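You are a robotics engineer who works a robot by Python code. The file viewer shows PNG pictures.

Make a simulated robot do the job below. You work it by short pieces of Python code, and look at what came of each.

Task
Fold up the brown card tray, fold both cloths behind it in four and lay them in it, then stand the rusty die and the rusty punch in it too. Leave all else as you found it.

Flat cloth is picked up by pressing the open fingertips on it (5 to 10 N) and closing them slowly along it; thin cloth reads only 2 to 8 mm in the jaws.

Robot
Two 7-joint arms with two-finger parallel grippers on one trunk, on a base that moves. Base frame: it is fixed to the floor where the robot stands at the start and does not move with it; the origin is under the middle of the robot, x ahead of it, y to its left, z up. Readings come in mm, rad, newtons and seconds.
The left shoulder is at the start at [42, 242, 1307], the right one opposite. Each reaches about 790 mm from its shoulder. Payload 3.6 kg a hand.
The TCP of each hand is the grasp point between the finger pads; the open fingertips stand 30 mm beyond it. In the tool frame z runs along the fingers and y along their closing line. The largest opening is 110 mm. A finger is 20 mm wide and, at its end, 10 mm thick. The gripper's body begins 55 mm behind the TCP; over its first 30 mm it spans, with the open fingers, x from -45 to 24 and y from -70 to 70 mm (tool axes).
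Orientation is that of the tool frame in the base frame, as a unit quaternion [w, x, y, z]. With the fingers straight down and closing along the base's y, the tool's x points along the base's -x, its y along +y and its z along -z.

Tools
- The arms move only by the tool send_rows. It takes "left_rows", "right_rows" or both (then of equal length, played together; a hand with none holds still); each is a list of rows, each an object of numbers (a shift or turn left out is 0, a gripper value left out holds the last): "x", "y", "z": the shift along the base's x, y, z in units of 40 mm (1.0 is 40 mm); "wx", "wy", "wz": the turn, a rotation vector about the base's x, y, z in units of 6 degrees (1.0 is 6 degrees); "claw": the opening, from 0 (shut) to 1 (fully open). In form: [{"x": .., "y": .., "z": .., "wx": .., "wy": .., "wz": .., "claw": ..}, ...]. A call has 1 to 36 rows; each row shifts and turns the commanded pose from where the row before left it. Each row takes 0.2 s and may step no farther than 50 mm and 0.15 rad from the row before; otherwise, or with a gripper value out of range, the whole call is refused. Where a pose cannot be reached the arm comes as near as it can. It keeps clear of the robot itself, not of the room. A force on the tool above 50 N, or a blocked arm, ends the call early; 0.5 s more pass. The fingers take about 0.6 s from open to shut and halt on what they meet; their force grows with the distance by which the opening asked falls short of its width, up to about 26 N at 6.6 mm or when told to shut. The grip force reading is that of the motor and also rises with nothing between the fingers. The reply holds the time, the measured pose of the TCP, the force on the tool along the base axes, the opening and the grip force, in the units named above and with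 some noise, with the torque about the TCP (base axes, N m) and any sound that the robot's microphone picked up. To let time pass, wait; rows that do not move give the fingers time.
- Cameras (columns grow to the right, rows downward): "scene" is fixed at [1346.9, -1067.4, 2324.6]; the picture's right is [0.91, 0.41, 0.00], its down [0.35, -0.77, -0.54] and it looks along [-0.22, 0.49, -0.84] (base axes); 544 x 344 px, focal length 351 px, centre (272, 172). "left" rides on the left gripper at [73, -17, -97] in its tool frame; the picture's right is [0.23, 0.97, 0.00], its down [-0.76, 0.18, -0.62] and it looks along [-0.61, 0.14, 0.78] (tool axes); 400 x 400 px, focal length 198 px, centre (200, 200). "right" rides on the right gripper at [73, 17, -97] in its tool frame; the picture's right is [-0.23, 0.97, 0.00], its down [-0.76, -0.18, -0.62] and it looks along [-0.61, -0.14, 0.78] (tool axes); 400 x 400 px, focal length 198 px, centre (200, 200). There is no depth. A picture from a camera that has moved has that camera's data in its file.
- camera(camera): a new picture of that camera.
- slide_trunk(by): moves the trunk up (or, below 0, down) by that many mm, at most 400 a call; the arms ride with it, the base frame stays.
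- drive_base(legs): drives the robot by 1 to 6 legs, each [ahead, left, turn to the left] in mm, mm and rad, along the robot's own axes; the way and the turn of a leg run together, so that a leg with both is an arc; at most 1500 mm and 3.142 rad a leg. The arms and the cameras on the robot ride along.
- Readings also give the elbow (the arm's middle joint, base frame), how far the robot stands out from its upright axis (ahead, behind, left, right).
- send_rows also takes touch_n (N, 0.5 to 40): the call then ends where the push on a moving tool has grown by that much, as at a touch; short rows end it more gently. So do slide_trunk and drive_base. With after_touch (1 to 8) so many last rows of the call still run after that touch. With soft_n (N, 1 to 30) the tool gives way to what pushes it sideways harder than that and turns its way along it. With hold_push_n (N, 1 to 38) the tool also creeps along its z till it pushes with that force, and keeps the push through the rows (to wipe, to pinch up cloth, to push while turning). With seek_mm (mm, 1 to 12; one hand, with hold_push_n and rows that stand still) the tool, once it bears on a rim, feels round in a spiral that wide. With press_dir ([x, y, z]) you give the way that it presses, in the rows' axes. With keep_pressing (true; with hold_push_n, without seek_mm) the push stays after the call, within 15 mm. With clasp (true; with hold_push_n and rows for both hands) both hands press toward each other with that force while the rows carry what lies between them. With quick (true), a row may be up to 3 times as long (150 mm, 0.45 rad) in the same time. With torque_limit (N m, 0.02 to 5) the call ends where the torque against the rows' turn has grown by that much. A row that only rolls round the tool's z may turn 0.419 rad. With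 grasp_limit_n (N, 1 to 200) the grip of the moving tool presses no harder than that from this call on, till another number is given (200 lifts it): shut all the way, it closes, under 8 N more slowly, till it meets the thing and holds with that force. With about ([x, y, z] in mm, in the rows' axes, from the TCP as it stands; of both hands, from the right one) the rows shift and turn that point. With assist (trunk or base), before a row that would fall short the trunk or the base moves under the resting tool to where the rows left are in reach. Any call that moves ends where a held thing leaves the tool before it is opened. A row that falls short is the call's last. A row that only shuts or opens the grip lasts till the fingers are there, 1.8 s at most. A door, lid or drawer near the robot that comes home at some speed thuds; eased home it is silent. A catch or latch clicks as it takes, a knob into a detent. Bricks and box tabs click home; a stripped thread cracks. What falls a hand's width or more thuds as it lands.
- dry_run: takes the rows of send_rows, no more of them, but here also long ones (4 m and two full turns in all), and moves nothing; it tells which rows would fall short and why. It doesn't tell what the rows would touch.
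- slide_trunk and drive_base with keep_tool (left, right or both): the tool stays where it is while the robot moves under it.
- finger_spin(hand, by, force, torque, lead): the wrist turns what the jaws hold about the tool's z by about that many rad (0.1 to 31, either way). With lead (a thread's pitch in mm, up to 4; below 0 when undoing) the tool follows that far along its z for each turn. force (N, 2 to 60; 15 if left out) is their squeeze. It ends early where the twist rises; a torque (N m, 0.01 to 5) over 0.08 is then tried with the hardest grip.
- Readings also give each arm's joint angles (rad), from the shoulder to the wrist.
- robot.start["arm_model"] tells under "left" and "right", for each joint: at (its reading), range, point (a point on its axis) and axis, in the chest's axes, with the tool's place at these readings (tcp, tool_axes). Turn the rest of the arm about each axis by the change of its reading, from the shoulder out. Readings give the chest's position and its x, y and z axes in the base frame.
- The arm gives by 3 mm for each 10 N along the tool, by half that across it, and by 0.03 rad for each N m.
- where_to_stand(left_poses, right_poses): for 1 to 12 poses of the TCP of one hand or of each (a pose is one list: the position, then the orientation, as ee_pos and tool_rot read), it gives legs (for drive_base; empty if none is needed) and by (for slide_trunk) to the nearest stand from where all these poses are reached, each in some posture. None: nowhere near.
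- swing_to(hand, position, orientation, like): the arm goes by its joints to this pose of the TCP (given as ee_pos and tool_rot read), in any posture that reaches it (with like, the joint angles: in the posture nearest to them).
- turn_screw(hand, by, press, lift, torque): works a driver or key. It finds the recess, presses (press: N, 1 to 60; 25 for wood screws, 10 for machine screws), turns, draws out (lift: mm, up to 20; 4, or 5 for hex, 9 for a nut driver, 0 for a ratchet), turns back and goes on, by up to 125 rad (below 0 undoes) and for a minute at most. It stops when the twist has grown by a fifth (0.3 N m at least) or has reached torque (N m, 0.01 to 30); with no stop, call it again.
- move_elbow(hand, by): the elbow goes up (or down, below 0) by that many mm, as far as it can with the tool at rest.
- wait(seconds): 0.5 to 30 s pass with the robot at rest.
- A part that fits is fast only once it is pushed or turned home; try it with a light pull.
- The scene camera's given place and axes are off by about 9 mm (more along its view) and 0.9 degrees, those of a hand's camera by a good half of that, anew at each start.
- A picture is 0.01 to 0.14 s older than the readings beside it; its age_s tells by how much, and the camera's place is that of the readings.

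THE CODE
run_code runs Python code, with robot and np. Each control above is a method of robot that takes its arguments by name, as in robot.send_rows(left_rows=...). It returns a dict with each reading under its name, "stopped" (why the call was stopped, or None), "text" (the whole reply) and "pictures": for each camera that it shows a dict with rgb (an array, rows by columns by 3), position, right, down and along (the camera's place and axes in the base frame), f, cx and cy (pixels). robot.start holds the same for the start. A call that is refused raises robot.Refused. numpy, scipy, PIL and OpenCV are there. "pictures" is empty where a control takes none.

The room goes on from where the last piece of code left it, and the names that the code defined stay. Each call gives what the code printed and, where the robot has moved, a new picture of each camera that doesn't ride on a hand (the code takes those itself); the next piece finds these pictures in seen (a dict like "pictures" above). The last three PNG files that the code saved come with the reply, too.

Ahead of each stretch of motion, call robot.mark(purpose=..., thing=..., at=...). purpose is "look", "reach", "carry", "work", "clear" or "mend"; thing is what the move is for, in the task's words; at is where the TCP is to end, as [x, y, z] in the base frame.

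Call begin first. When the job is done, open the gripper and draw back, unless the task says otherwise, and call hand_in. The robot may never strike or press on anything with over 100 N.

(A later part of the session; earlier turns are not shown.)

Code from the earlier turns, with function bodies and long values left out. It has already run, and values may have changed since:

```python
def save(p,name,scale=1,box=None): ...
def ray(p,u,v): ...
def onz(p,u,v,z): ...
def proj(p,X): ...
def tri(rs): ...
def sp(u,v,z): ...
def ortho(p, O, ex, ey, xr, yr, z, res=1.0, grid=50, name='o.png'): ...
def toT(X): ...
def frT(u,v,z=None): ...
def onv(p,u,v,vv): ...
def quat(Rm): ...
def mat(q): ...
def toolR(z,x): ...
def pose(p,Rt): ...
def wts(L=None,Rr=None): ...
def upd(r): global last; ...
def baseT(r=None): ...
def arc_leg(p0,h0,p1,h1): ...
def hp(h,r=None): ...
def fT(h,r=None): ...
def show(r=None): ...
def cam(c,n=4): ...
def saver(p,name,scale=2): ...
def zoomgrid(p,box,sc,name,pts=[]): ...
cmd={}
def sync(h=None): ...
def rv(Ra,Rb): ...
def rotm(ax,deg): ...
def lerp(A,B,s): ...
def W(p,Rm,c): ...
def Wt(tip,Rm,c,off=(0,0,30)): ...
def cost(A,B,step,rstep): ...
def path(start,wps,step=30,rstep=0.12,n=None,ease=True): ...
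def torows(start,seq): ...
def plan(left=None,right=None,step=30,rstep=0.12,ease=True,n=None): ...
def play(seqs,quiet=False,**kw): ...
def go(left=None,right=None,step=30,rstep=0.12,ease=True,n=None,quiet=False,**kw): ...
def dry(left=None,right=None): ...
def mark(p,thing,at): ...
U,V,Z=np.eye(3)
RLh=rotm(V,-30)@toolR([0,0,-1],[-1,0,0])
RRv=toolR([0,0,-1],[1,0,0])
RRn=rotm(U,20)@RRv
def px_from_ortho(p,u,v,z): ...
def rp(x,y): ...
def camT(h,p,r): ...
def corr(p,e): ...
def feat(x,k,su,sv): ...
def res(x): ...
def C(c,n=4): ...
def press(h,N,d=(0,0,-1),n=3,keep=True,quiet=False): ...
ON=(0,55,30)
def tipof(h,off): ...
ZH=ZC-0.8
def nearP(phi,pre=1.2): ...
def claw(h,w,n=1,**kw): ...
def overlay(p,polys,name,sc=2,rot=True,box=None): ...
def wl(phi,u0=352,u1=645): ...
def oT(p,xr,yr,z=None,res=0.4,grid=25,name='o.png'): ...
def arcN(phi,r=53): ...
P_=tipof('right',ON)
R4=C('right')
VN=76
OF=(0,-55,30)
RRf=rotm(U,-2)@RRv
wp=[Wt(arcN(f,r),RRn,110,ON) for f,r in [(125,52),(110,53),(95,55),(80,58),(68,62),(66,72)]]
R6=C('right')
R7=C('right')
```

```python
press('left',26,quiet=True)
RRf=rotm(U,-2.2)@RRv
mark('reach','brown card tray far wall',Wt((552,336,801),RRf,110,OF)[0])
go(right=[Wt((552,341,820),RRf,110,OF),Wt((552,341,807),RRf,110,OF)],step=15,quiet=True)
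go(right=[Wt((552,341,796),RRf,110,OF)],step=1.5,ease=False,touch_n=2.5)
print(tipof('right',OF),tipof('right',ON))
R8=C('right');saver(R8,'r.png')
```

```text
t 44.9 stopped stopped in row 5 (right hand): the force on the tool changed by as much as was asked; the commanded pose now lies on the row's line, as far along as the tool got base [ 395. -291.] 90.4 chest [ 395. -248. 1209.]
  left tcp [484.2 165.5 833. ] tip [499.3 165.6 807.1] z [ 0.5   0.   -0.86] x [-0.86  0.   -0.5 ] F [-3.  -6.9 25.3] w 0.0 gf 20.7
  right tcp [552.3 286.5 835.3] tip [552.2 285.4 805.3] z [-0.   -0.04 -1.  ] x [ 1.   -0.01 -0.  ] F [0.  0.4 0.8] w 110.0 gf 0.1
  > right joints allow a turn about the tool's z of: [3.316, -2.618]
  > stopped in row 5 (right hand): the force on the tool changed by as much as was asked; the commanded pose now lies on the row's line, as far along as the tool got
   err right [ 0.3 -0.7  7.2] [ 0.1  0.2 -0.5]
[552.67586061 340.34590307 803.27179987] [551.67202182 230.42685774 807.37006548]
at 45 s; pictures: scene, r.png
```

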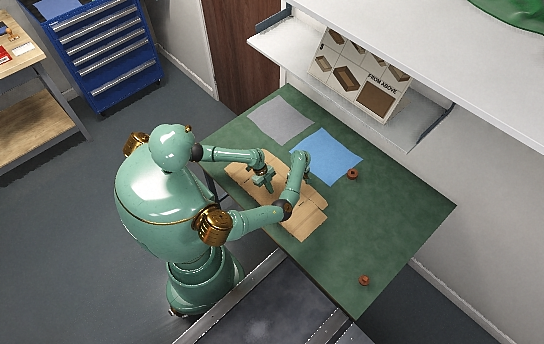

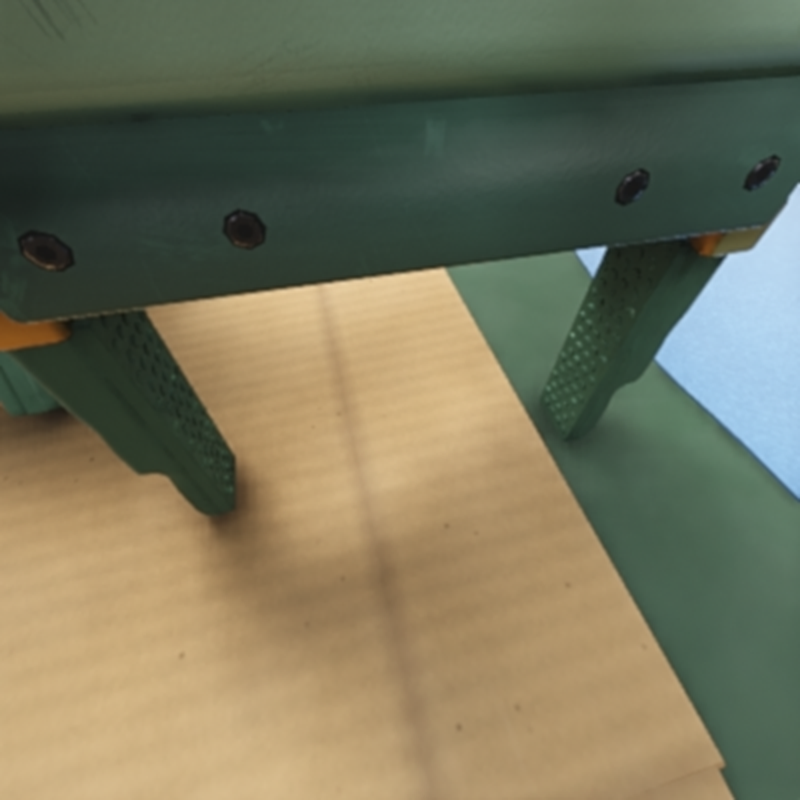

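```python
def rel(h,d,claw_=None):
    p,Rm,c=cmd[h];return (p+np.array(d,float),Rm,c if claw_ is None else float(claw_))
mark('work','brown card tray far wall',Wt((565,232,840),RRf,110,OF)[0])
go(right=[rel('right',(0,-2,-0.7)),rel('right',(0,-10.5,-0.7))],step=2.5,ease=False)
print(tipof('right',OF))
R8=C('right');saver(R8,'r.png')
```

```text
t 46.1 stopped None base [ 395. -291.] 90.4 chest [ 395. -247. 1209.]
  left tcp [484.2 165.6 832.9] tip [499.4 165.7 807. ] z [ 0.51  0.   -0.86] x [-0.86  0.   -0.51] F [-3.1 -8.4 26.2] w 0.0 gf 19.9
  right tcp [552.2 278.3 835.2] tip [552.1 277.3 805.2] z [-0.   -0.04 -1.  ] x [ 1.   -0.01 -0.  ] F [ 0.3  7.1 -0.3] w 110.0 gf 0.2
  > right joints allow a turn about the tool's z of: [3.316, -2.618]
   err right [-0.1  2.3  0.6] [ 0.1  0.  -0. ]
[552.56813184 332.25509066 803.27739562]
at 46 s; pictures: scene, r.png
```

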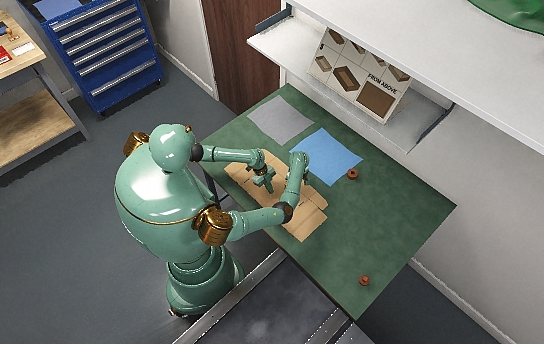

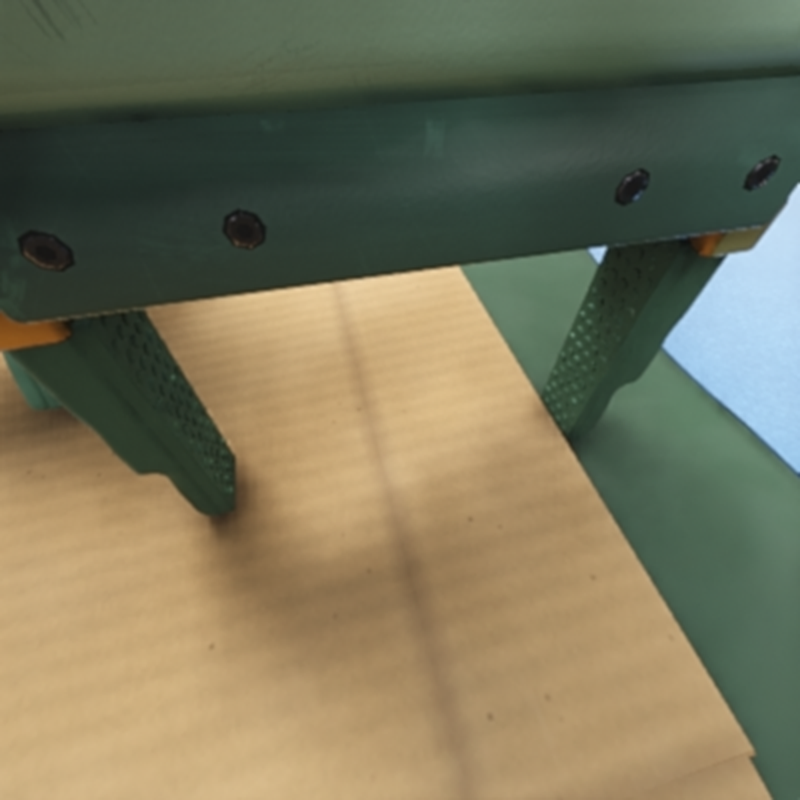

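```python
VF=268.0;ZR=803.3
def farP(phi):
    f=np.radians(phi)
    pre=np.interp(phi,[0,20,45,90],[4,4,2.5,1]);s=np.interp(phi,[0,40,85],[0,0,11])
    u=np.interp(phi,[55,100],[552,566])
    if phi<=88: return np.array([u,VF+64.5*np.cos(f)-pre,ZR+64.5*np.sin(f)-s])
    return np.array([u,VF+53*np.cos(f)-0.5,ZR+1+53*np.sin(f)])
go(right=[Wt(farP(f),RRf,110,OF) for f in range(0,31,3)],step=4)
print(tipof('right',OF))
R8=C('right');saver(R8,'r.png')
```

```text
t 48.5 stopped None base [ 395. -291.] 90.4 chest [ 395. -248. 1209.]
  left tcp [484.2 165.5 833. ] tip [499.3 165.6 807.1] z [ 0.5   0.01 -0.86] x [-0.86  0.   -0.5 ] F [-3.1 -6.7 25.5] w 0.0 gf 20.4
  right tcp [552.4 267.  867. ] tip [552.4 265.6 837. ] z [ 0.   -0.04 -1.  ] x [1. 0. 0.] F [ 0.1  0.2 -0.4] w 110.0 gf 0.1
  > right joints allow a turn about the tool's z of: [3.142, -2.793]
   err right [ 0.4  0.3 -0.6] [-0.4 -0.   0.1]
[552.38894689 320.59152296 834.5718268 ]
at 49 s; pictures: scene, r.png
```

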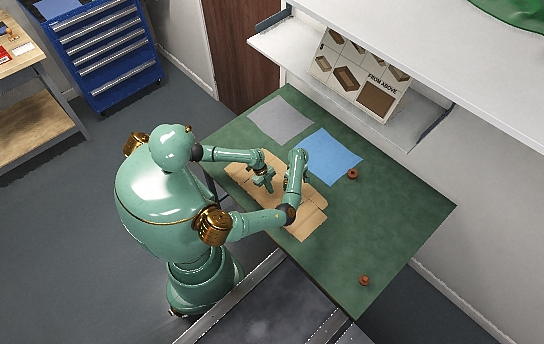

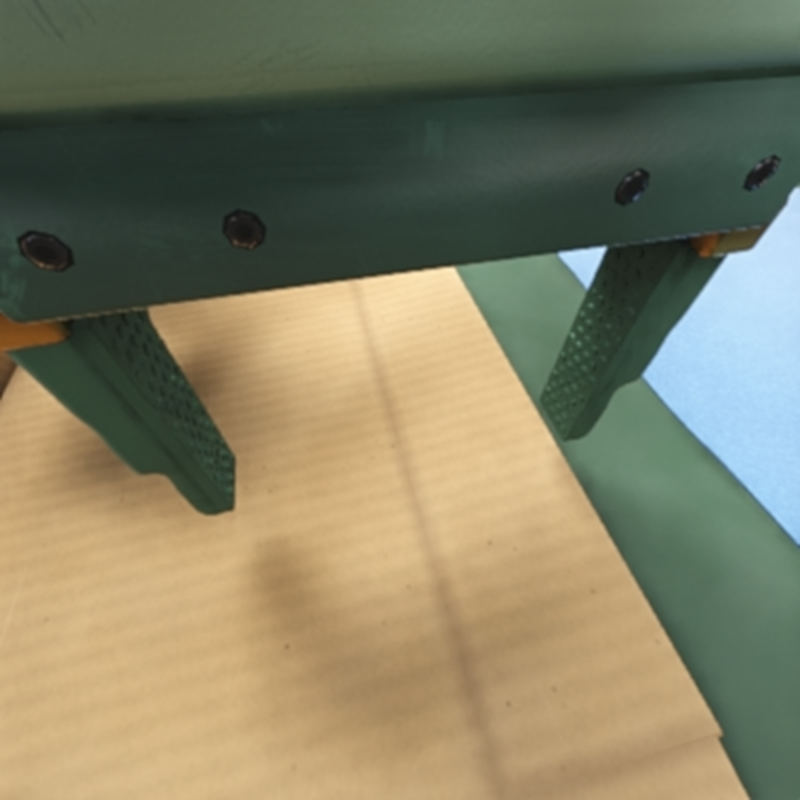

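```python
oT(R8,(400,680),(240,360),res=0.25,name='r.png');oT(R7,(400,680),(240,360),res=0.25,name='r2.png')
L8=C('left');saver(L8,'l.png')
```

```text
at 49 s; pictures: r.png, r2.png, l.png
```

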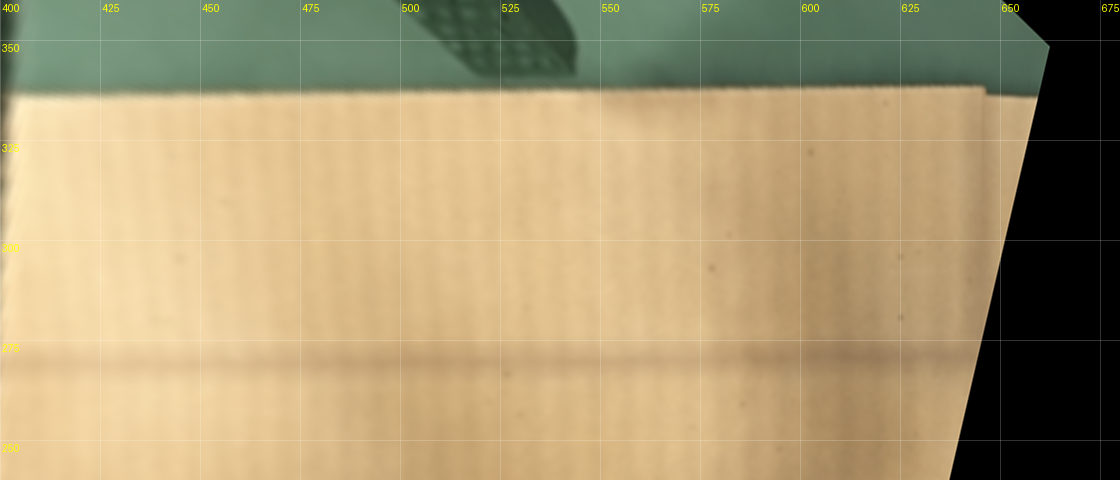

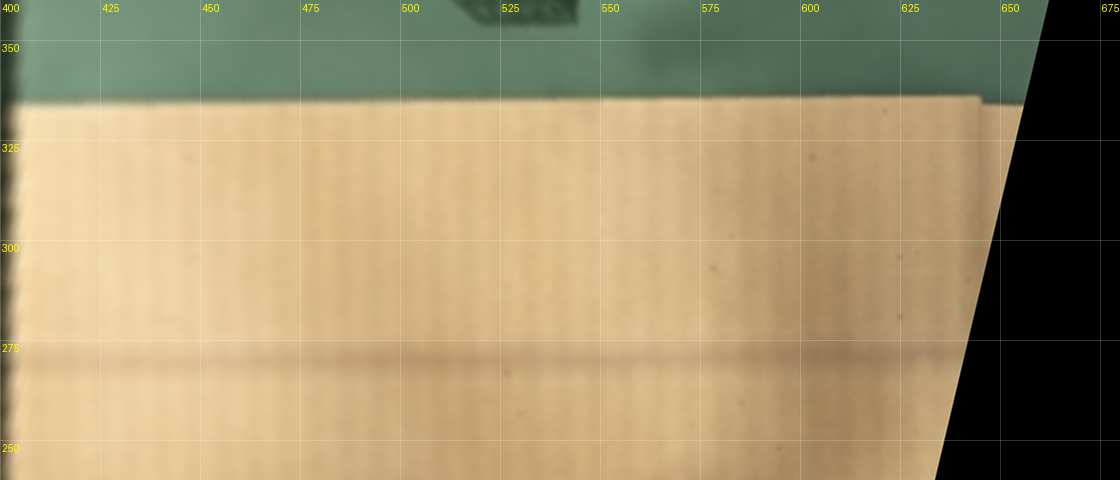

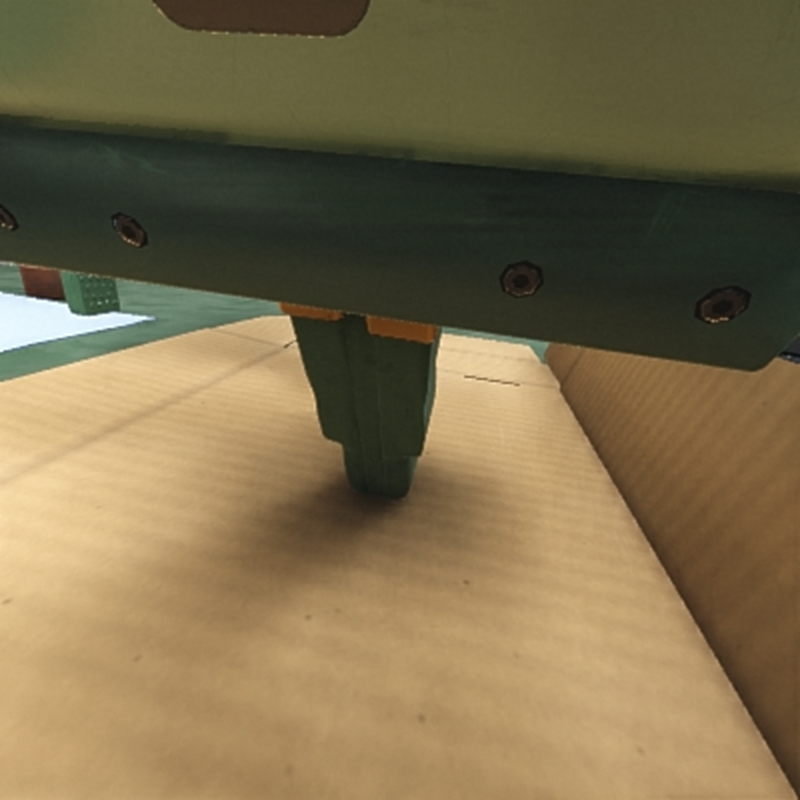

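```python
mark('mend','brown card tray far wall',Wt((552,336,803),RRf,110,OF)[0])
go(right=[Wt((552,339,825),RRf,110,OF),Wt((552,339,809),RRf,110,OF),Wt((552,338,804),RRf,110,OF),Wt((552,328.5,803.8),RRf,110,OF)],step=8)
print(tipof('right',OF))
R8=C('right');saver(R8,'r.png')
```

```text
t 50.4 stopped None base [ 395. -291.] 90.4 chest [ 395. -247. 1209.]
  left tcp [484.2 165.6 832.9] tip [499.4 165.7 807. ] z [ 0.5   0.   -0.86] x [-0.86  0.   -0.5 ] F [-3.5 -8.7 26.2] w 0.0 gf 20.0
  right tcp [552.2 278.1 836.8] tip [552.1 277.  806.8] z [-0.   -0.04 -1.  ] x [ 1.  0. -0.] F [-0.   8.7  0.4] w 110.0 gf 0.1
  > right joints allow a turn about the tool's z of: [3.316, -2.618]
   err right [0.2 3.4 0.9] [-0.   0.1  0.2]
[551.91384401 331.90771373 804.66671147]
at 50 s; pictures: scene, r.png
```

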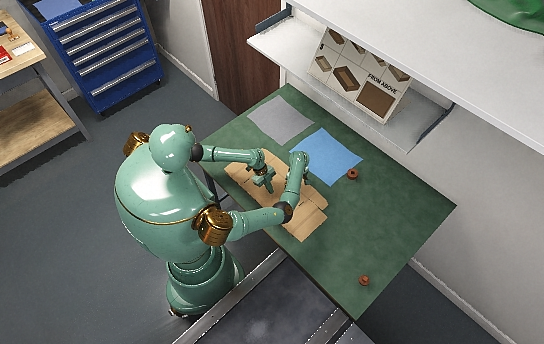

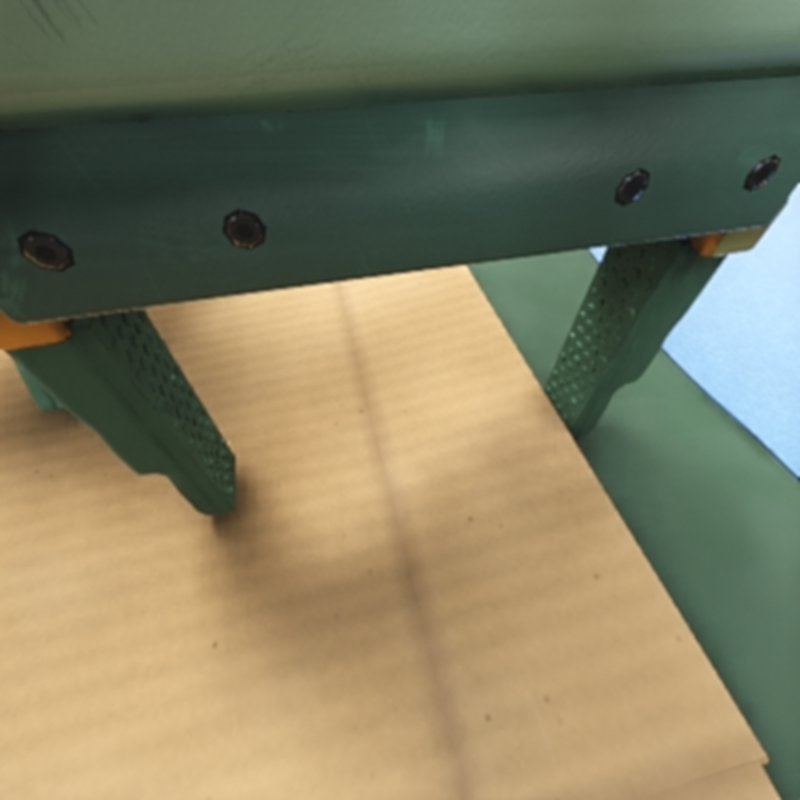

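```python
def farW(phi):
    f=np.radians(phi)
    lean=np.interp(phi,[4,22,60,110],[2.2,14,14,6]);l=np.radians(lean)
    pre=np.interp(phi,[4,8,25,45,80],[4,5.2,5,3,0.5]);s=np.interp(phi,[0,35,78],[4.2,4.2,11.5])
    u=np.interp(phi,[60,110],[552,566])
    if phi<=78: p=np.array([u,VF+64.5*np.cos(f)-pre-s*np.sin(l),ZR+0.5+64.5*np.sin(f)-s*np.cos(l)])
    else: p=np.array([u,VF+53*np.cos(f)-0.5,ZR+1+53*np.sin(f)])
    return Wt(p,rotm(U,-lean)@RRv,110,OF)
wp=[farW(f) for f in range(6,46,3)]
d=dry(right=wp)
if 'every row' in d['text']:
    mark('work','brown card tray far wall',farW(132)[0])
    go(right=wp,step=6,rstep=0.05)
    print(tipof('right',OF))
    R8=C('right');saver(R8,'r.png')
```

```text
every row is in reach
t 53.0 stopped None base [ 395. -291.] 90.4 chest [ 395. -247. 1209.]
  left tcp [484.2 165.6 832.9] tip [499.4 165.7 807. ] z [ 0.5   0.   -0.86] x [-0.86  0.   -0.5 ] F [-3.5 -8.1 26.3] w 0.0 gf 20.1
  right tcp [552.8 265.4 886.7] tip [552.9 258.4 857.5] z [ 0.   -0.23 -0.97] x [1. 0. 0.] F [0.9 8.5 0.6] w 110.0 gf 0.9
  > right joints allow a turn about the tool's z of: [3.316, -2.967]
   err right [0.8 2.3 0.6] [ 0.6 -0.2  0. ]
[552.87026164 311.92375189 844.74814169]
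at 53 s; pictures: scene, r.png
```

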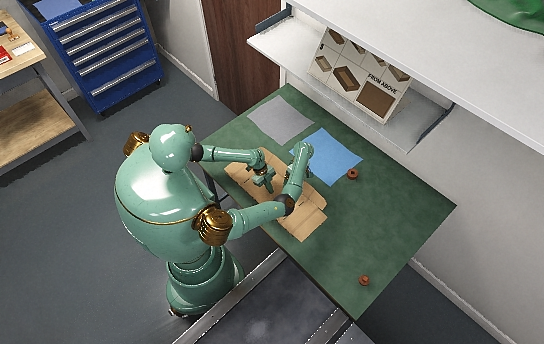

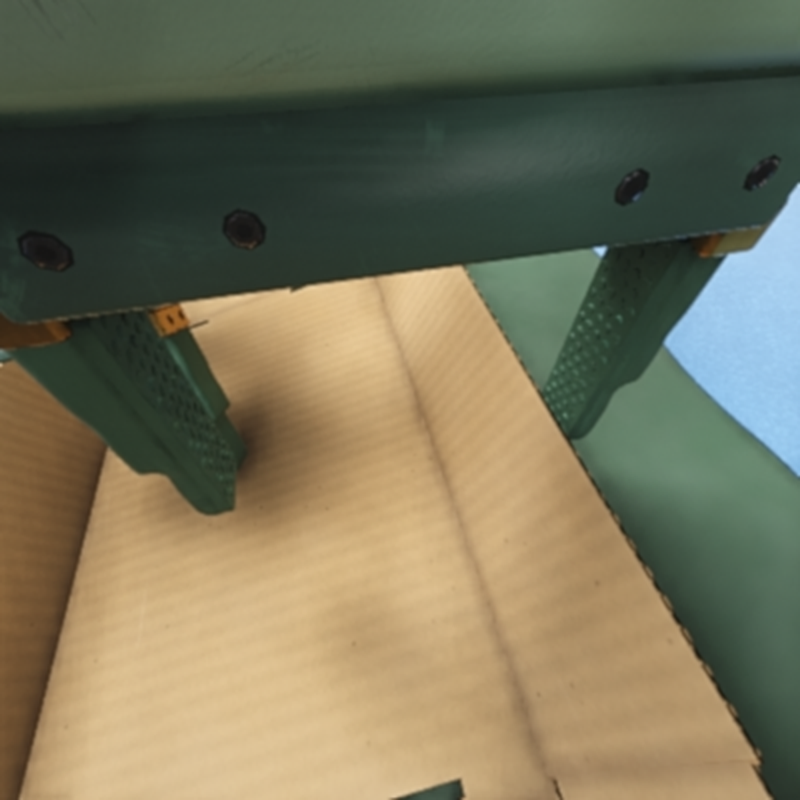

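```python
go(right=[farW(f) for f in range(48,137,4)],step=9,rstep=0.05)
print(tipof('right',OF))
R8=C('right');saver(R8,'r.png')
upd(robot.wait(seconds=2));show()
Rr=cmd['right'][1]
def arcF(phi,r): 
    f=np.radians(phi);return np.array([566,VF+r*np.cos(f),ZR+1+r*np.sin(f)])
mark('clear','brown card tray far wall',(600,250,925))
go(right=[Wt(arcF(f,r),Rr,110,OF) for f,r in [(125,53),(110,53),(95,55),(80,56),(62,60),(60,72)]]+[Wt((590,305,890),Rr,110,OF)],step=14)
R9=C('right');saver(R9,'r2.png');oT(R9,(330,780),(20,380),name='r3.png')
```

```text
t 55.9 stopped None base [ 395. -291.] 90.4 chest [ 395. -248. 1209.]
  left tcp [484.3 165.5 833. ] tip [499.5 165.6 807.1] z [ 0.51  0.   -0.86] x [-0.86  0.   -0.51] F [-2.9 -6.6 25.2] w 0.0 gf 20.7
  right tcp [565.  178.5 878.7] tip [565.  175.6 848.8] z [-0.  -0.1 -1. ] x [ 1.    0.01 -0.  ] F [-1.5  2.8  4.2] w 110.0 gf 0.1
  > right joints allow a turn about the tool's z of: [2.967, -3.316]
   err right [-1.   0.7  2. ] [0.4 0.1 0.4]
[564.65868687 230.3016946  843.45599053]
t 57.9 stopped None base [ 395. -291.] 90.4 chest [ 395. -248. 1209.]
  left tcp [484.3 165.5 833. ] tip [499.5 165.7 807.1] z [ 0.51  0.01 -0.86] x [-0.86  0.   -0.51] F [-2.9 -6.6 25.1] w 0.0 gf 20.1
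  right tcp [565.  178.6 878.7] tip [565.  175.7 848.8] z [ 0.  -0.1 -1. ] x [1. 0. 0.] F [-1.2  2.1  4.5] w 110.0 gf 0.0
t 60.2 stopped None base [ 395. -291.] 90.4 chest [ 395. -248. 1209.]
  left tcp [484.3 165.5 833. ] tip [499.4 165.6 807.1] z [ 0.5   0.   -0.86] x [-0.86  0.   -0.5 ] F [-3.  -6.9 25.5] w 0.0 gf 20.4
  right tcp [589.9 253.2 925. ] tip [590.  250.1 895.2] z [ 0.   -0.1  -0.99] x [1. 0. 0.] F [0.4 0.2 0.2] w 110.0 gf 0.0
  > right joints allow a turn about the tool's z of: [3.316, -3.142]
   err right [-0.1 -0.2 -0.6] [-0.  -0.3  0.2]
at 60 s; pictures: scene, r.png, r2.png, r3.png
```

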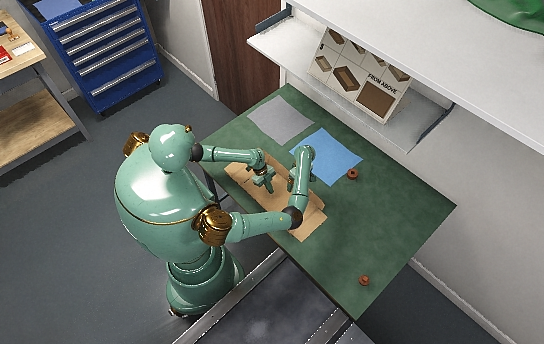

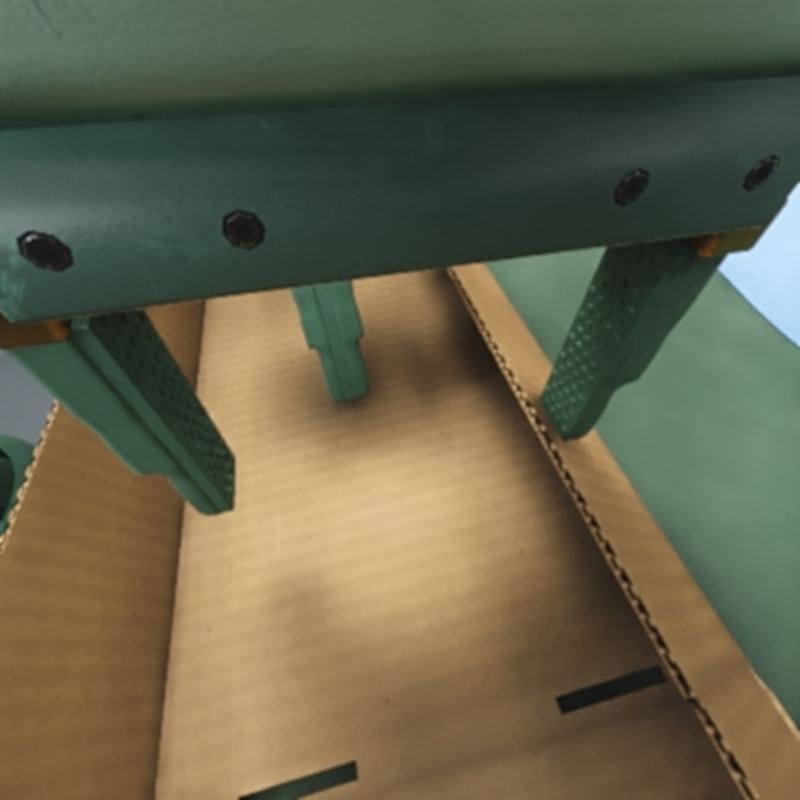

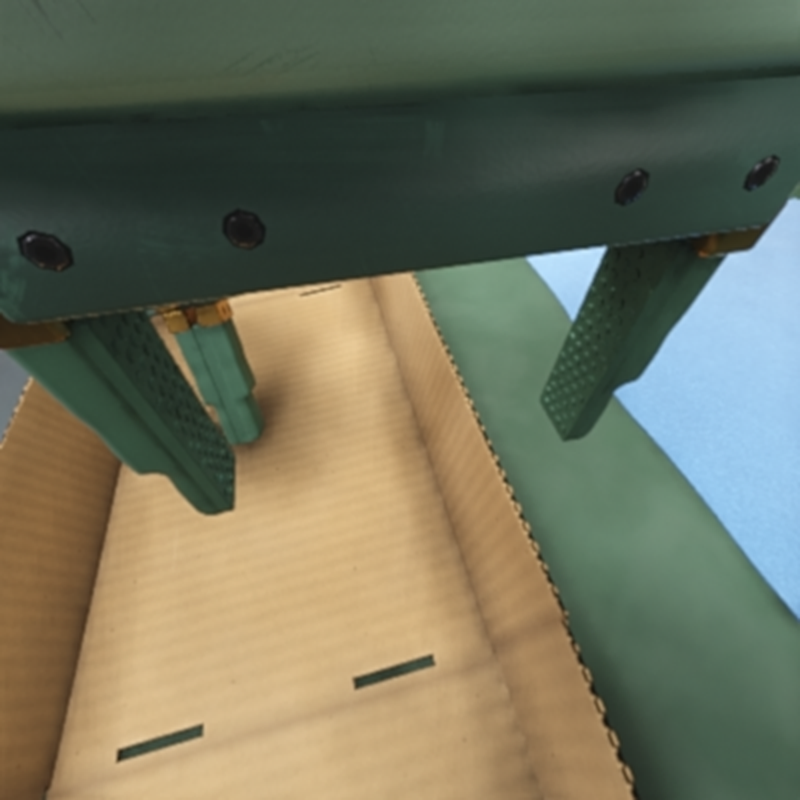

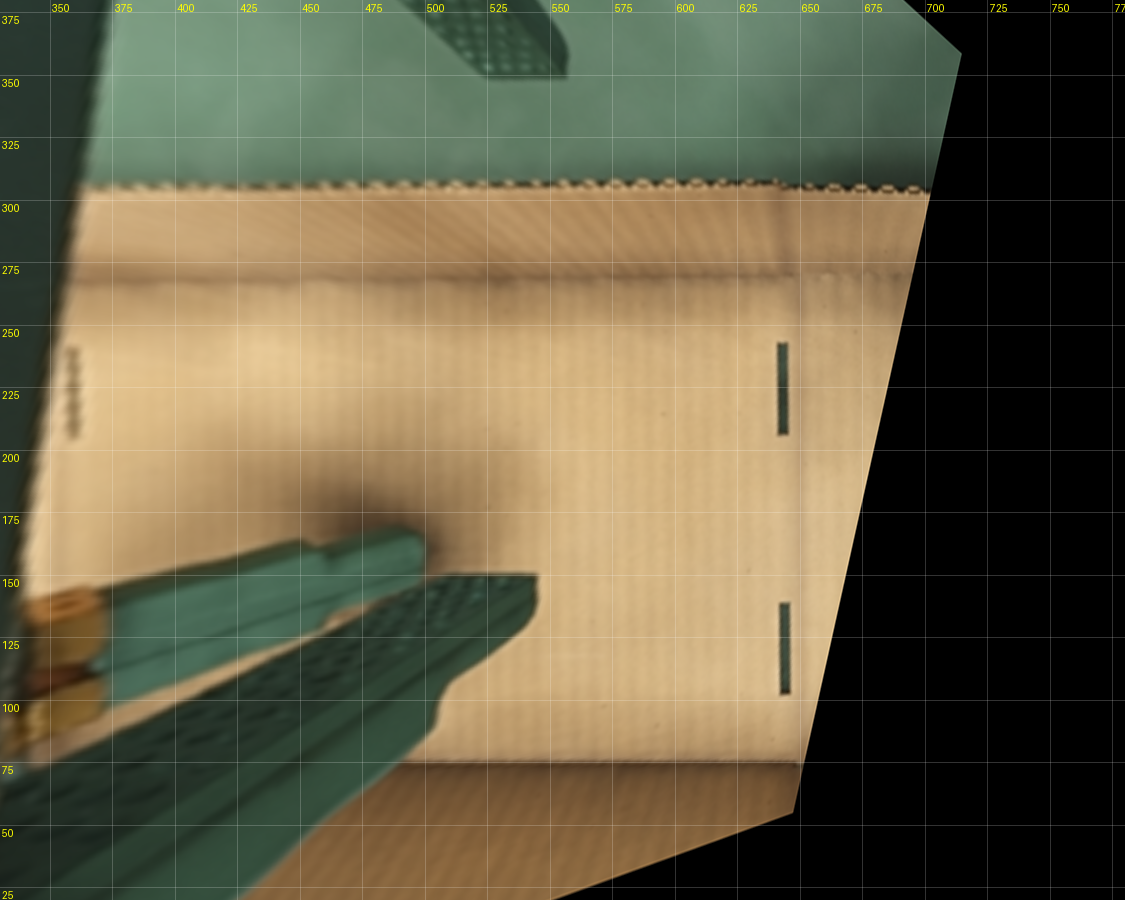

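```python
def earP(psi,su,sv,uh,vh,z=836,b=62):
    # su=+1 right end; sv=+1 far wall
    f=np.radians(psi);d=10*abs(np.sin(f))+13*abs(np.cos(f))+1
    return np.array([uh+su*(b*np.cos(f)+d*np.sin(f)),vh+sv*(-b*np.sin(f)+d*np.cos(f)),z])
mark('work','brown card tray far right ear',Wt(earP(138,1,1,646,278),RRv,0)[0])
wp=[Wt((700,322,880),RRv,0),Wt((708,322,838),RRv,0)]
go(right=wp,step=28,quiet=True)
go(right=[Wt(earP(f,1,1,646,278),RRv,0) for f in range(0,139,6)],step=14)
R9=C('right');saver(R9,'r.png')
```

```text
t 65.9 stopped None base [ 395. -291.] 90.4 chest [ 395. -248. 1208.]
  left tcp [484.3 165.6 833. ] tip [499.5 165.7 807.1] z [ 0.5   0.   -0.86] x [-0.86  0.   -0.5 ] F [-2.8 -6.3 25.3] w 0.0 gf 20.7
  right tcp [611.6 223.5 865.8] tip [611.7 223.4 835.8] z [ 0. -0. -1.] x [1. 0. 0.] F [ 0.5 -0.2  1. ] w 0.0 gf 20.9
  > right joints allow a turn about the tool's z of: [3.142, -2.793]
   err right [ 0.1 -0.1 -0.2] [-0.1 -0.1  0.3]
at 66 s; pictures: scene, r.png
```

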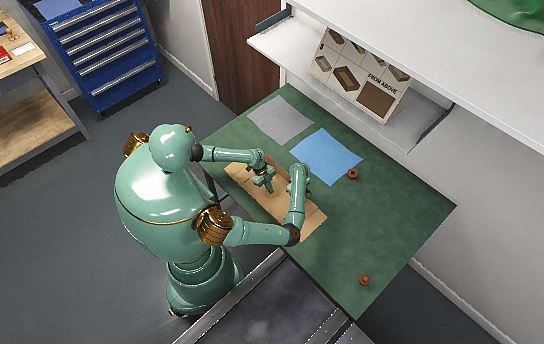

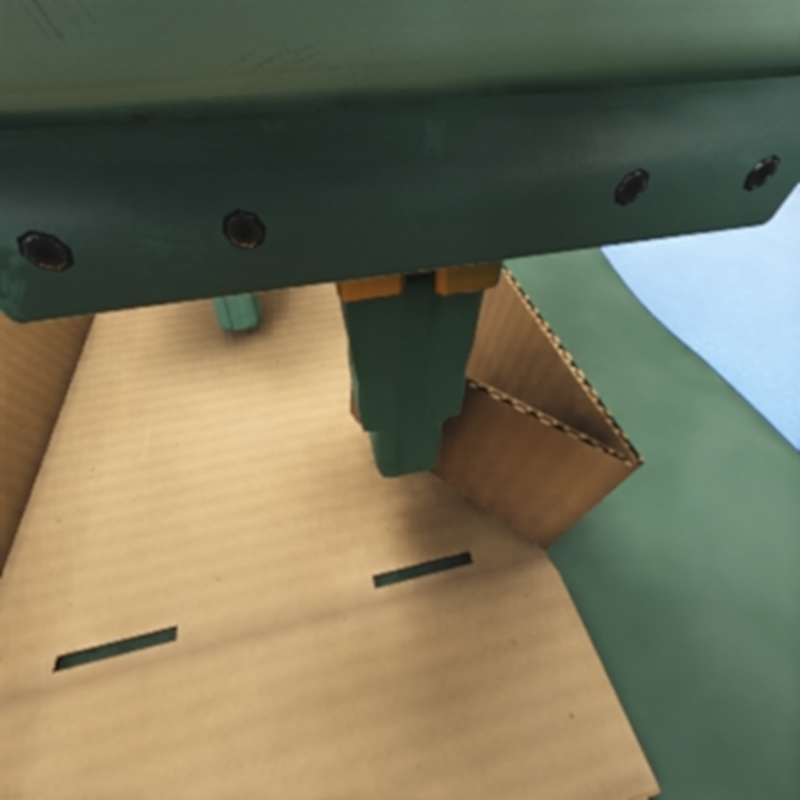

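```python
mark('work','brown card tray near right ear',Wt(earP(138,1,-1,646,66),RRv,0)[0])
wp=[Wt(earP(120,1,1,646,278,z=842),RRv,0),Wt(earP(90,1,1,646,278,z=862),RRv,0),Wt(earP(65,1,1,646,278,z=888),RRv,0),Wt((700,120,892),RRv,0),Wt((708,30,880),RRv,0),Wt((708,22,838),RRv,0)]
go(right=wp,step=28,quiet=True)
go(right=[Wt(earP(f,1,-1,646,66),RRv,0) for f in range(0,139,6)],step=14)
R9=C('right');saver(R9,'r.png')
mark('reach','brown card tray right end wall',(735,172,840))
RRe=toolR([0,0,-1],[0,-1,0])
go(right=[Wt(earP(120,1,-1,646,66,z=842),RRv,0),Wt(earP(90,1,-1,646,66,z=862),RRv,0),Wt(earP(65,1,-1,646,66,z=890),RRv,0),Wt((730,150,905),rotm(Z,-45)@RRv,55),Wt((745,172,900),RRe,110)],step=28)
R10=C('right');saver(R10,'r2.png');oT(R10,(560,860),(20,380),z=804.5,name='r3.png')
```

```text
t 72.5 stopped None base [ 395. -291.] 90.4 chest [ 395. -248. 1209.]
  left tcp [484.3 165.6 833. ] tip [499.5 165.8 807.1] z [ 0.5   0.01 -0.86] x [-0.86  0.   -0.5 ] F [-3.  -6.3 25.6] w 0.0 gf 20.5
  right tcp [611.2 120.4 866.1] tip [611.3 120.2 836.1] z [ 0.   -0.01 -1.  ] x [1. 0. 0.] F [ 0.9 -0.2  0.5] w 0.0 gf 19.9
  > right joints allow a turn about the tool's z of: [2.793, -3.142]
   err right [-0.3  0.   0.1] [-0.4 -0.2  0.3]
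t 76.8 stopped None base [ 395. -291.] 90.4 chest [ 395. -248. 1209.]
  left tcp [484.3 165.6 833. ] tip [499.5 165.8 807.1] z [ 0.5   0.01 -0.86] x [-0.86  0.   -0.5 ] F [-3.  -6.2 25.3] w 0.0 gf 19.9
  right tcp [745.1 171.9 929.9] tip [744.9 171.9 899.9] z [-0.01 -0.   -1.  ] x [ 0. -1.  0.] F [ 0.5 -0.3 -0.1] w 110.0 gf 0.0
  > right joints allow a turn about the tool's z of: [1.745, -4.538]
   err right [ 0.1 -0.1 -0.1] [-0.1  0.3  0.3]
at 77 s; pictures: scene, r.png, r2.png, r3.png
```

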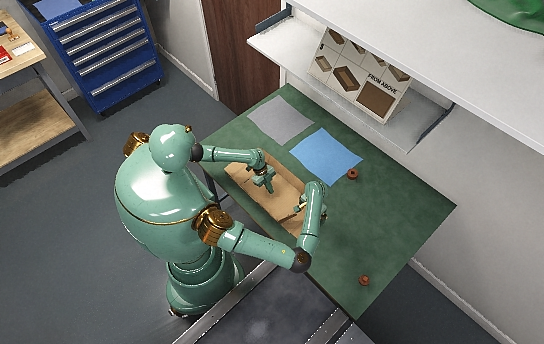

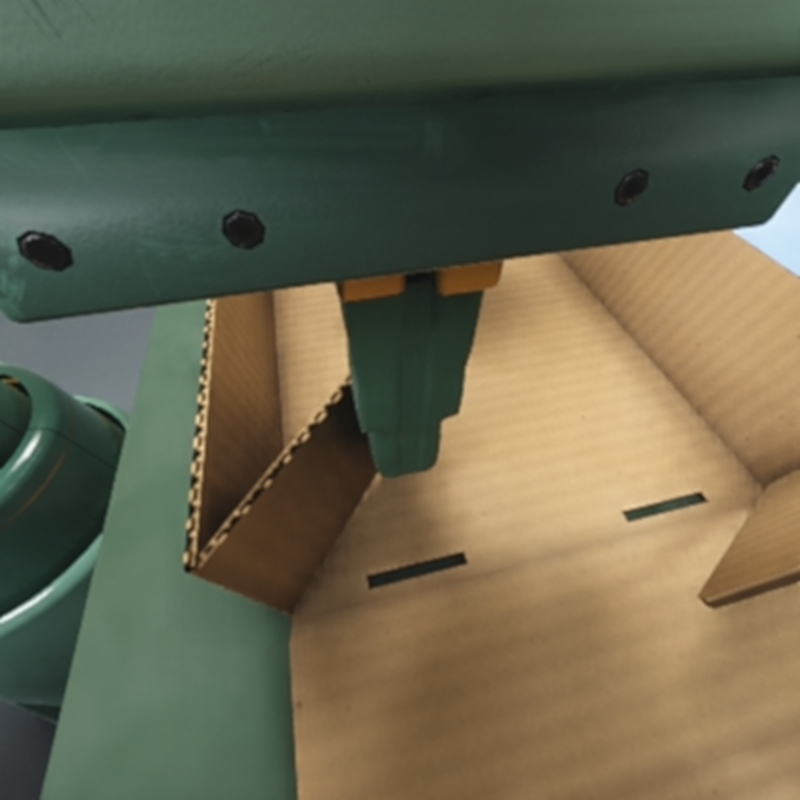

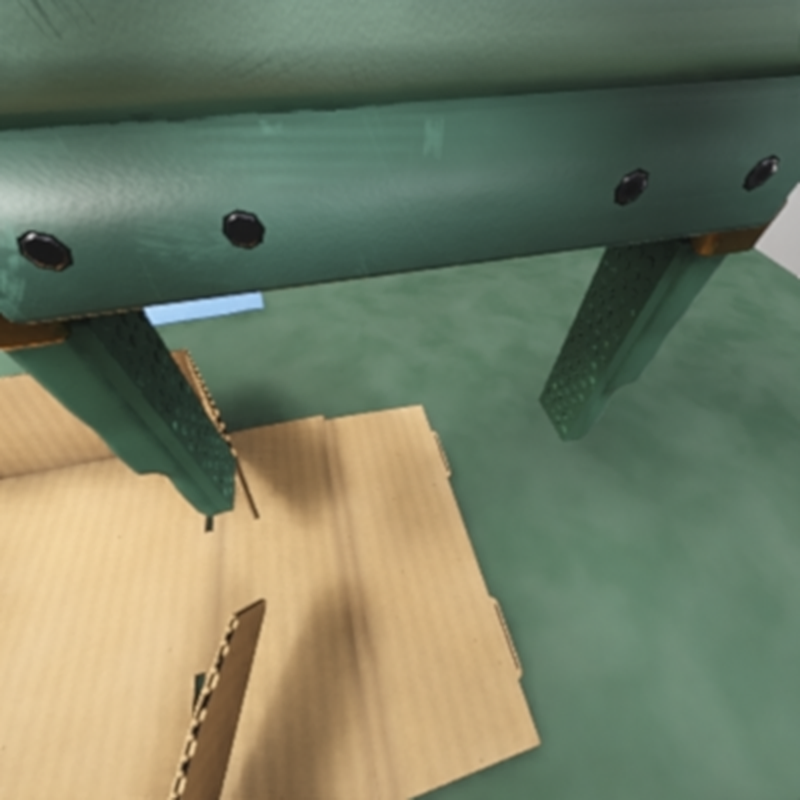

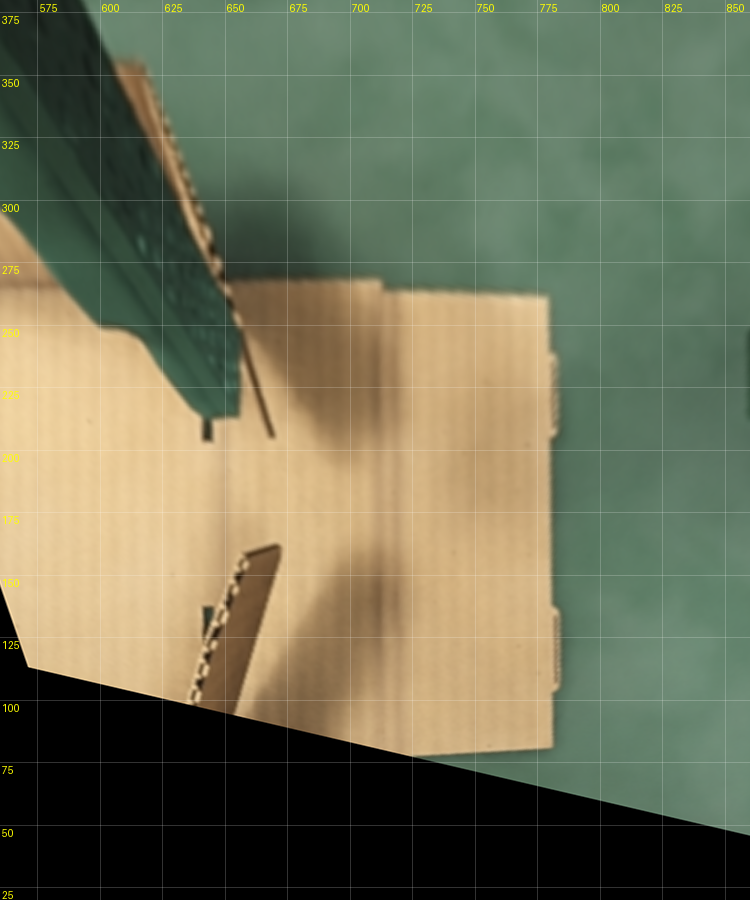

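```python
WE=66
OE=(0,-WE/2,30)
def Re(l): return rotm(V,l)@RRe
mark('reach','brown card tray right end wall',Wt((780,171,803),Re(2.8),WE,OE)[0])
go(right=[Wt((792,171,880),Re(2.8),WE,OE),Wt((788,171,830),Re(2.8),WE,OE),Wt((787,171,807),Re(2.8),WE,OE)],step=22,quiet=True)
go(right=[Wt((787,171,797),Re(2.8),WE,OE)],step=1.5,ease=False,touch_n=2.5)
print(tipof('right',OE),tipof('right',(0,WE/2,30)))
R11=C('right');saver(R11,'r.png');oT(R11,(660,840),(90,280),z=804.5,res=0.25,name='r3.png')
```

```text
t 80.2 stopped stopped in row 6 (right hand): the force on the tool changed by as much as was asked; the commanded pose now lies on the row's line, as far along as the tool got base [ 395. -291.] 90.4 chest [ 395. -248. 1209.]
  left tcp [484.3 165.6 833. ] tip [499.5 165.8 807.1] z [ 0.5   0.01 -0.86] x [-0.86  0.   -0.5 ] F [-3.  -6.1 25.3] w 0.0 gf 20.5
  right tcp [755.4 171.6 832.7] tip [753.7 171.6 802.7] z [-0.06 -0.   -1.  ] x [ 0.01 -1.    0.  ] F [ 0.3 -0.1  0.5] w 66.3 gf 0.6
  > right joints allow a turn about the tool's z of: [1.92, -4.014]
  > stopped in row 6 (right hand): the force on the tool changed by as much as was asked; the commanded pose now lies on the row's line, as far along as the tool got
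   err right [-0.1  0.6  4.1] [-0.1  0.4  0.3]
[786.6371693  171.75775467 800.89833098] [720.74184637 171.39141615 804.59592652]
at 80 s; pictures: scene, r.png, r3.png
```

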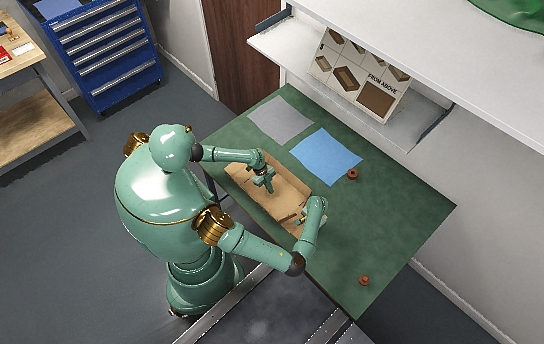

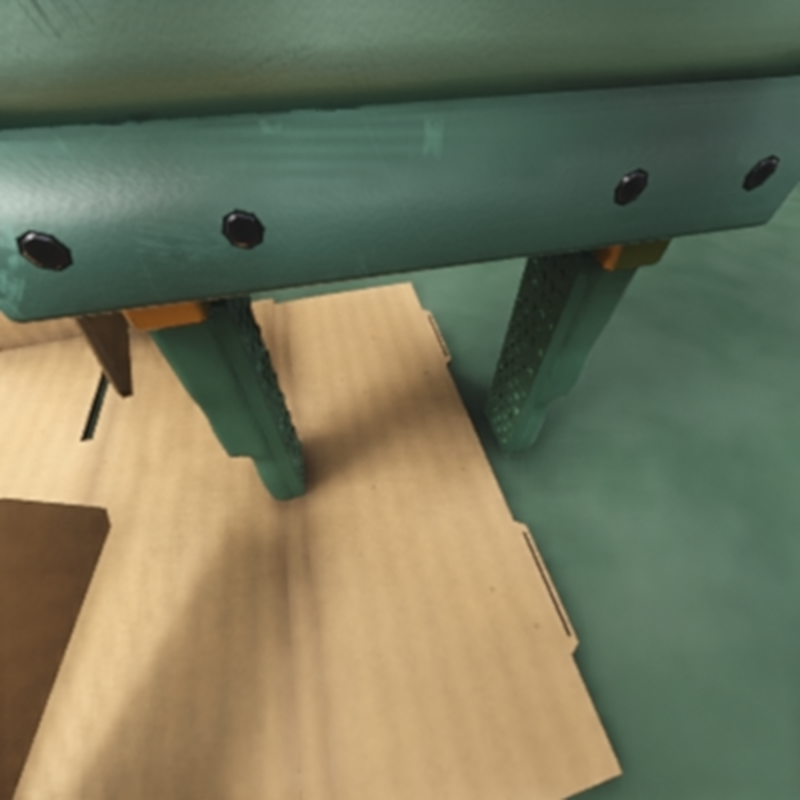

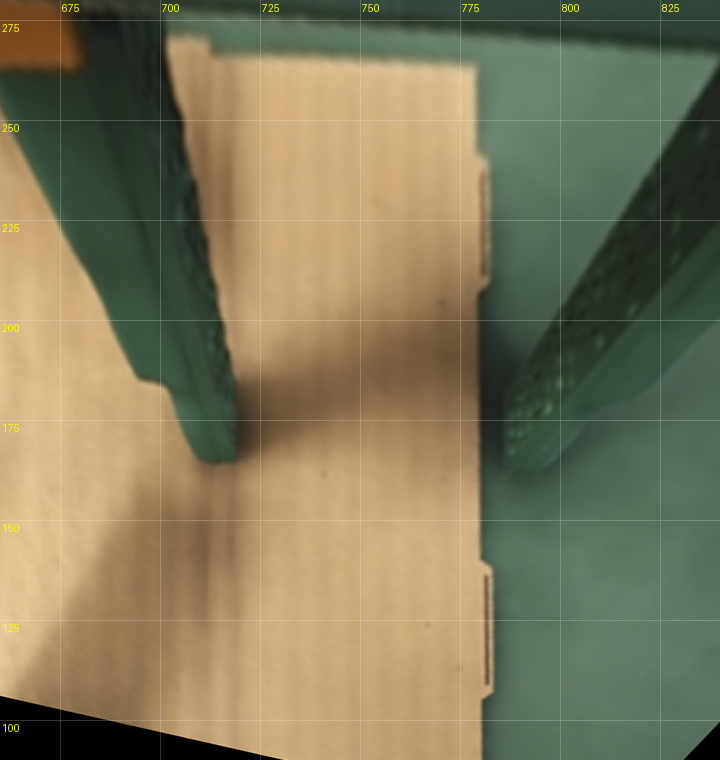

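```python
UE=646.0;ZE=800.9;VE=172
mark('work','brown card tray right end wall',Wt((646,172,915),Re(10),WE,OE)[0])
go(right=[rel('right',(-3,0,-0.6)),rel('right',(-12.8,0,-0.6))],step=3,ease=False)
print(tipof('right',OE))
def endW(phi):
    f=np.radians(phi)
    lean=np.interp(phi,[0,2,12,60,90],[2.8,2.8,14,14,8]);l=np.radians(lean)
    pre=np.interp(phi,[0,3,10,25,50,90],[5.5,5.8,6.5,8,7,2]);s=np.interp(phi,[0,25,75],[0,1,20])
    p=np.array([UE+133.3*np.cos(f)-pre-s*np.sin(l),VE,ZE-0.6+133.3*np.sin(f)-s*np.cos(l)])
    return Wt(p,Re(lean),WE,OE)
if fT('right')[0]>5:
    go(right=[endW(f) for f in np.arange(1,26,1.5)],step=7,rstep=0.05)
    print(tipof('right',OE))
R11=C('right');saver(R11,'r.png')
```

```text
t 81.4 stopped None base [ 395. -291.] 90.3 chest [ 396. -248. 1208.]
  left tcp [484.4 165.7 833. ] tip [499.5 165.8 807.1] z [ 0.5   0.   -0.86] x [-0.86  0.   -0.5 ] F [-5.2 -6.7 26.6] w 0.0 gf 19.9
  right tcp [747.  171.4 832.7] tip [745.8 171.5 802.7] z [-0.04  0.   -1.  ] x [ 0. -1. -0.] F [ 8.9  2.4 -0.2] w 67.8 gf 4.4
  > right joints allow a turn about the tool's z of: [1.92, -4.014]
   err right [ 4.4 -0.2  0.6] [ 0.2 -0.8 -0.1]
[778.72185608 171.60426858 801.33651871]
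t 83.9 stopped None base [ 395. -291.] 90.4 chest [ 396. -248. 1208.]
  left tcp [484.4 165.7 833. ] tip [499.5 165.8 807.1] z [ 0.5   0.01 -0.86] x [-0.86  0.   -0.5 ] F [-3.9 -5.9 25.5] w 0.0 gf 19.9
  right tcp [736.1 171.1 893.1] tip [729.4 171.1 863.8] z [-0.22  0.   -0.98] x [-0. -1.  0.] F [ 7.2 -1.4  2.6] w 67.5 gf 3.4
  > right joints allow a turn about the tool's z of: [1.92, -4.189]
   err right [ 2.3 -0.9  0.3] [-0.  -1.2 -0.2]
[761.61016679 171.01902609 856.51891336]
at 84 s; pictures: scene, r.png
```

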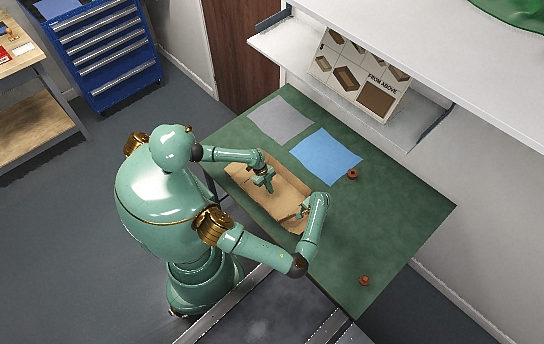

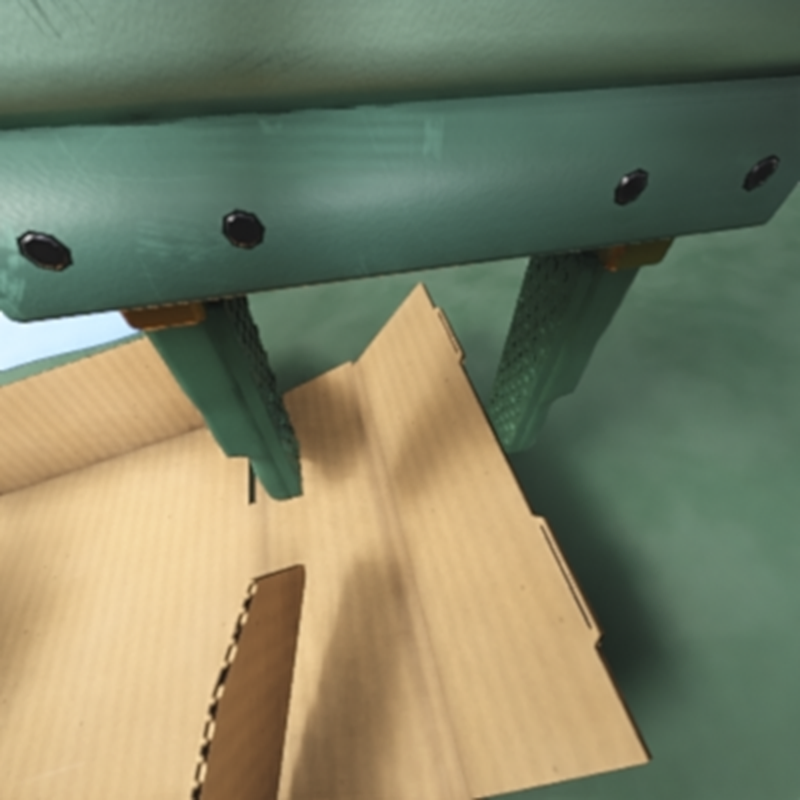

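```python
def pv(p,x,y,vv):
    q=rp(x,y);return onv(p,q[0],q[1],vv).round(1)
def pz(p,x,y,z):
    q=rp(x,y);return toT(onz(p,q[0],q[1],z)).round(1)
print(pv(R11,353,362,270),pv(R11,420,283,263),pv(R11,651,758,82))
```

```text
[711.2 270.  813.7] [759.6 263.  858.3] [763.5  82.  854.8]
at 84 s; pictures: none, as the robot has not moved
```

```python
ZB=802.0
def dirv(d): return np.array([np.cos(np.radians(d)),0,np.sin(np.radians(d))])
def chain(th,g,ue=None):
    B=np.array([UE if ue is None else ue,VE,ZB]);T1=B+65*dirv(th);T2=T1+7*dirv(th+g/2);return T1,T2,T2+61*dirv(th+g)
print(chain(11,32))
def endW2(th,g=32):
    T1,T2,E=chain(th,g);lean=13;l=np.radians(lean)
    s=np.interp(th,[11,25,70],[1.5,2,17]);pre=np.interp(th,[11,25,50],[2.3,1.5,0.5])
    d=-dirv(max(90-lean,th+g))
    return Wt(E+s*d+np.array([-pre,0,0]),Re(lean),WE,OE)
go(right=[endW2(t) for t in range(14,57,3)],step=9,rstep=0.05)
print(tipof('right',OE))
R11=C('right');saver(R11,'r.png')
```

```text
(array([709.80576692, 172.        , 814.4025847 ]), array([716.04281259, 172.        , 817.5805182 ]), array([760.65538839, 172.        , 859.18241816]))
t 86.9 stopped None base [ 395. -291.] 90.4 chest [ 395. -248. 1208.]
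  left tcp [484.3 165.7 833. ] tip [499.4 165.9 807.1] z [ 0.5   0.01 -0.86] x [-0.86  0.   -0.5 ] F [-3.4 -6.1 25.6] w 0.0 gf 20.2
  right tcp [659.9 171.8 947.8] tip [653.3 171.8 918.5] z [-0.22  0.   -0.98] x [-0. -1. -0.] F [ 0.1  0.1 -0.2] w 66.1 gf 0.0
  > right joints allow a turn about the tool's z of: [1.745, -4.712]
   err right [-0.4 -0.2 -0. ] [ 0.  -0.3 -0.1]
[685.48762152 171.78580853 911.28783835]
at 87 s; pictures: scene, r.png
```

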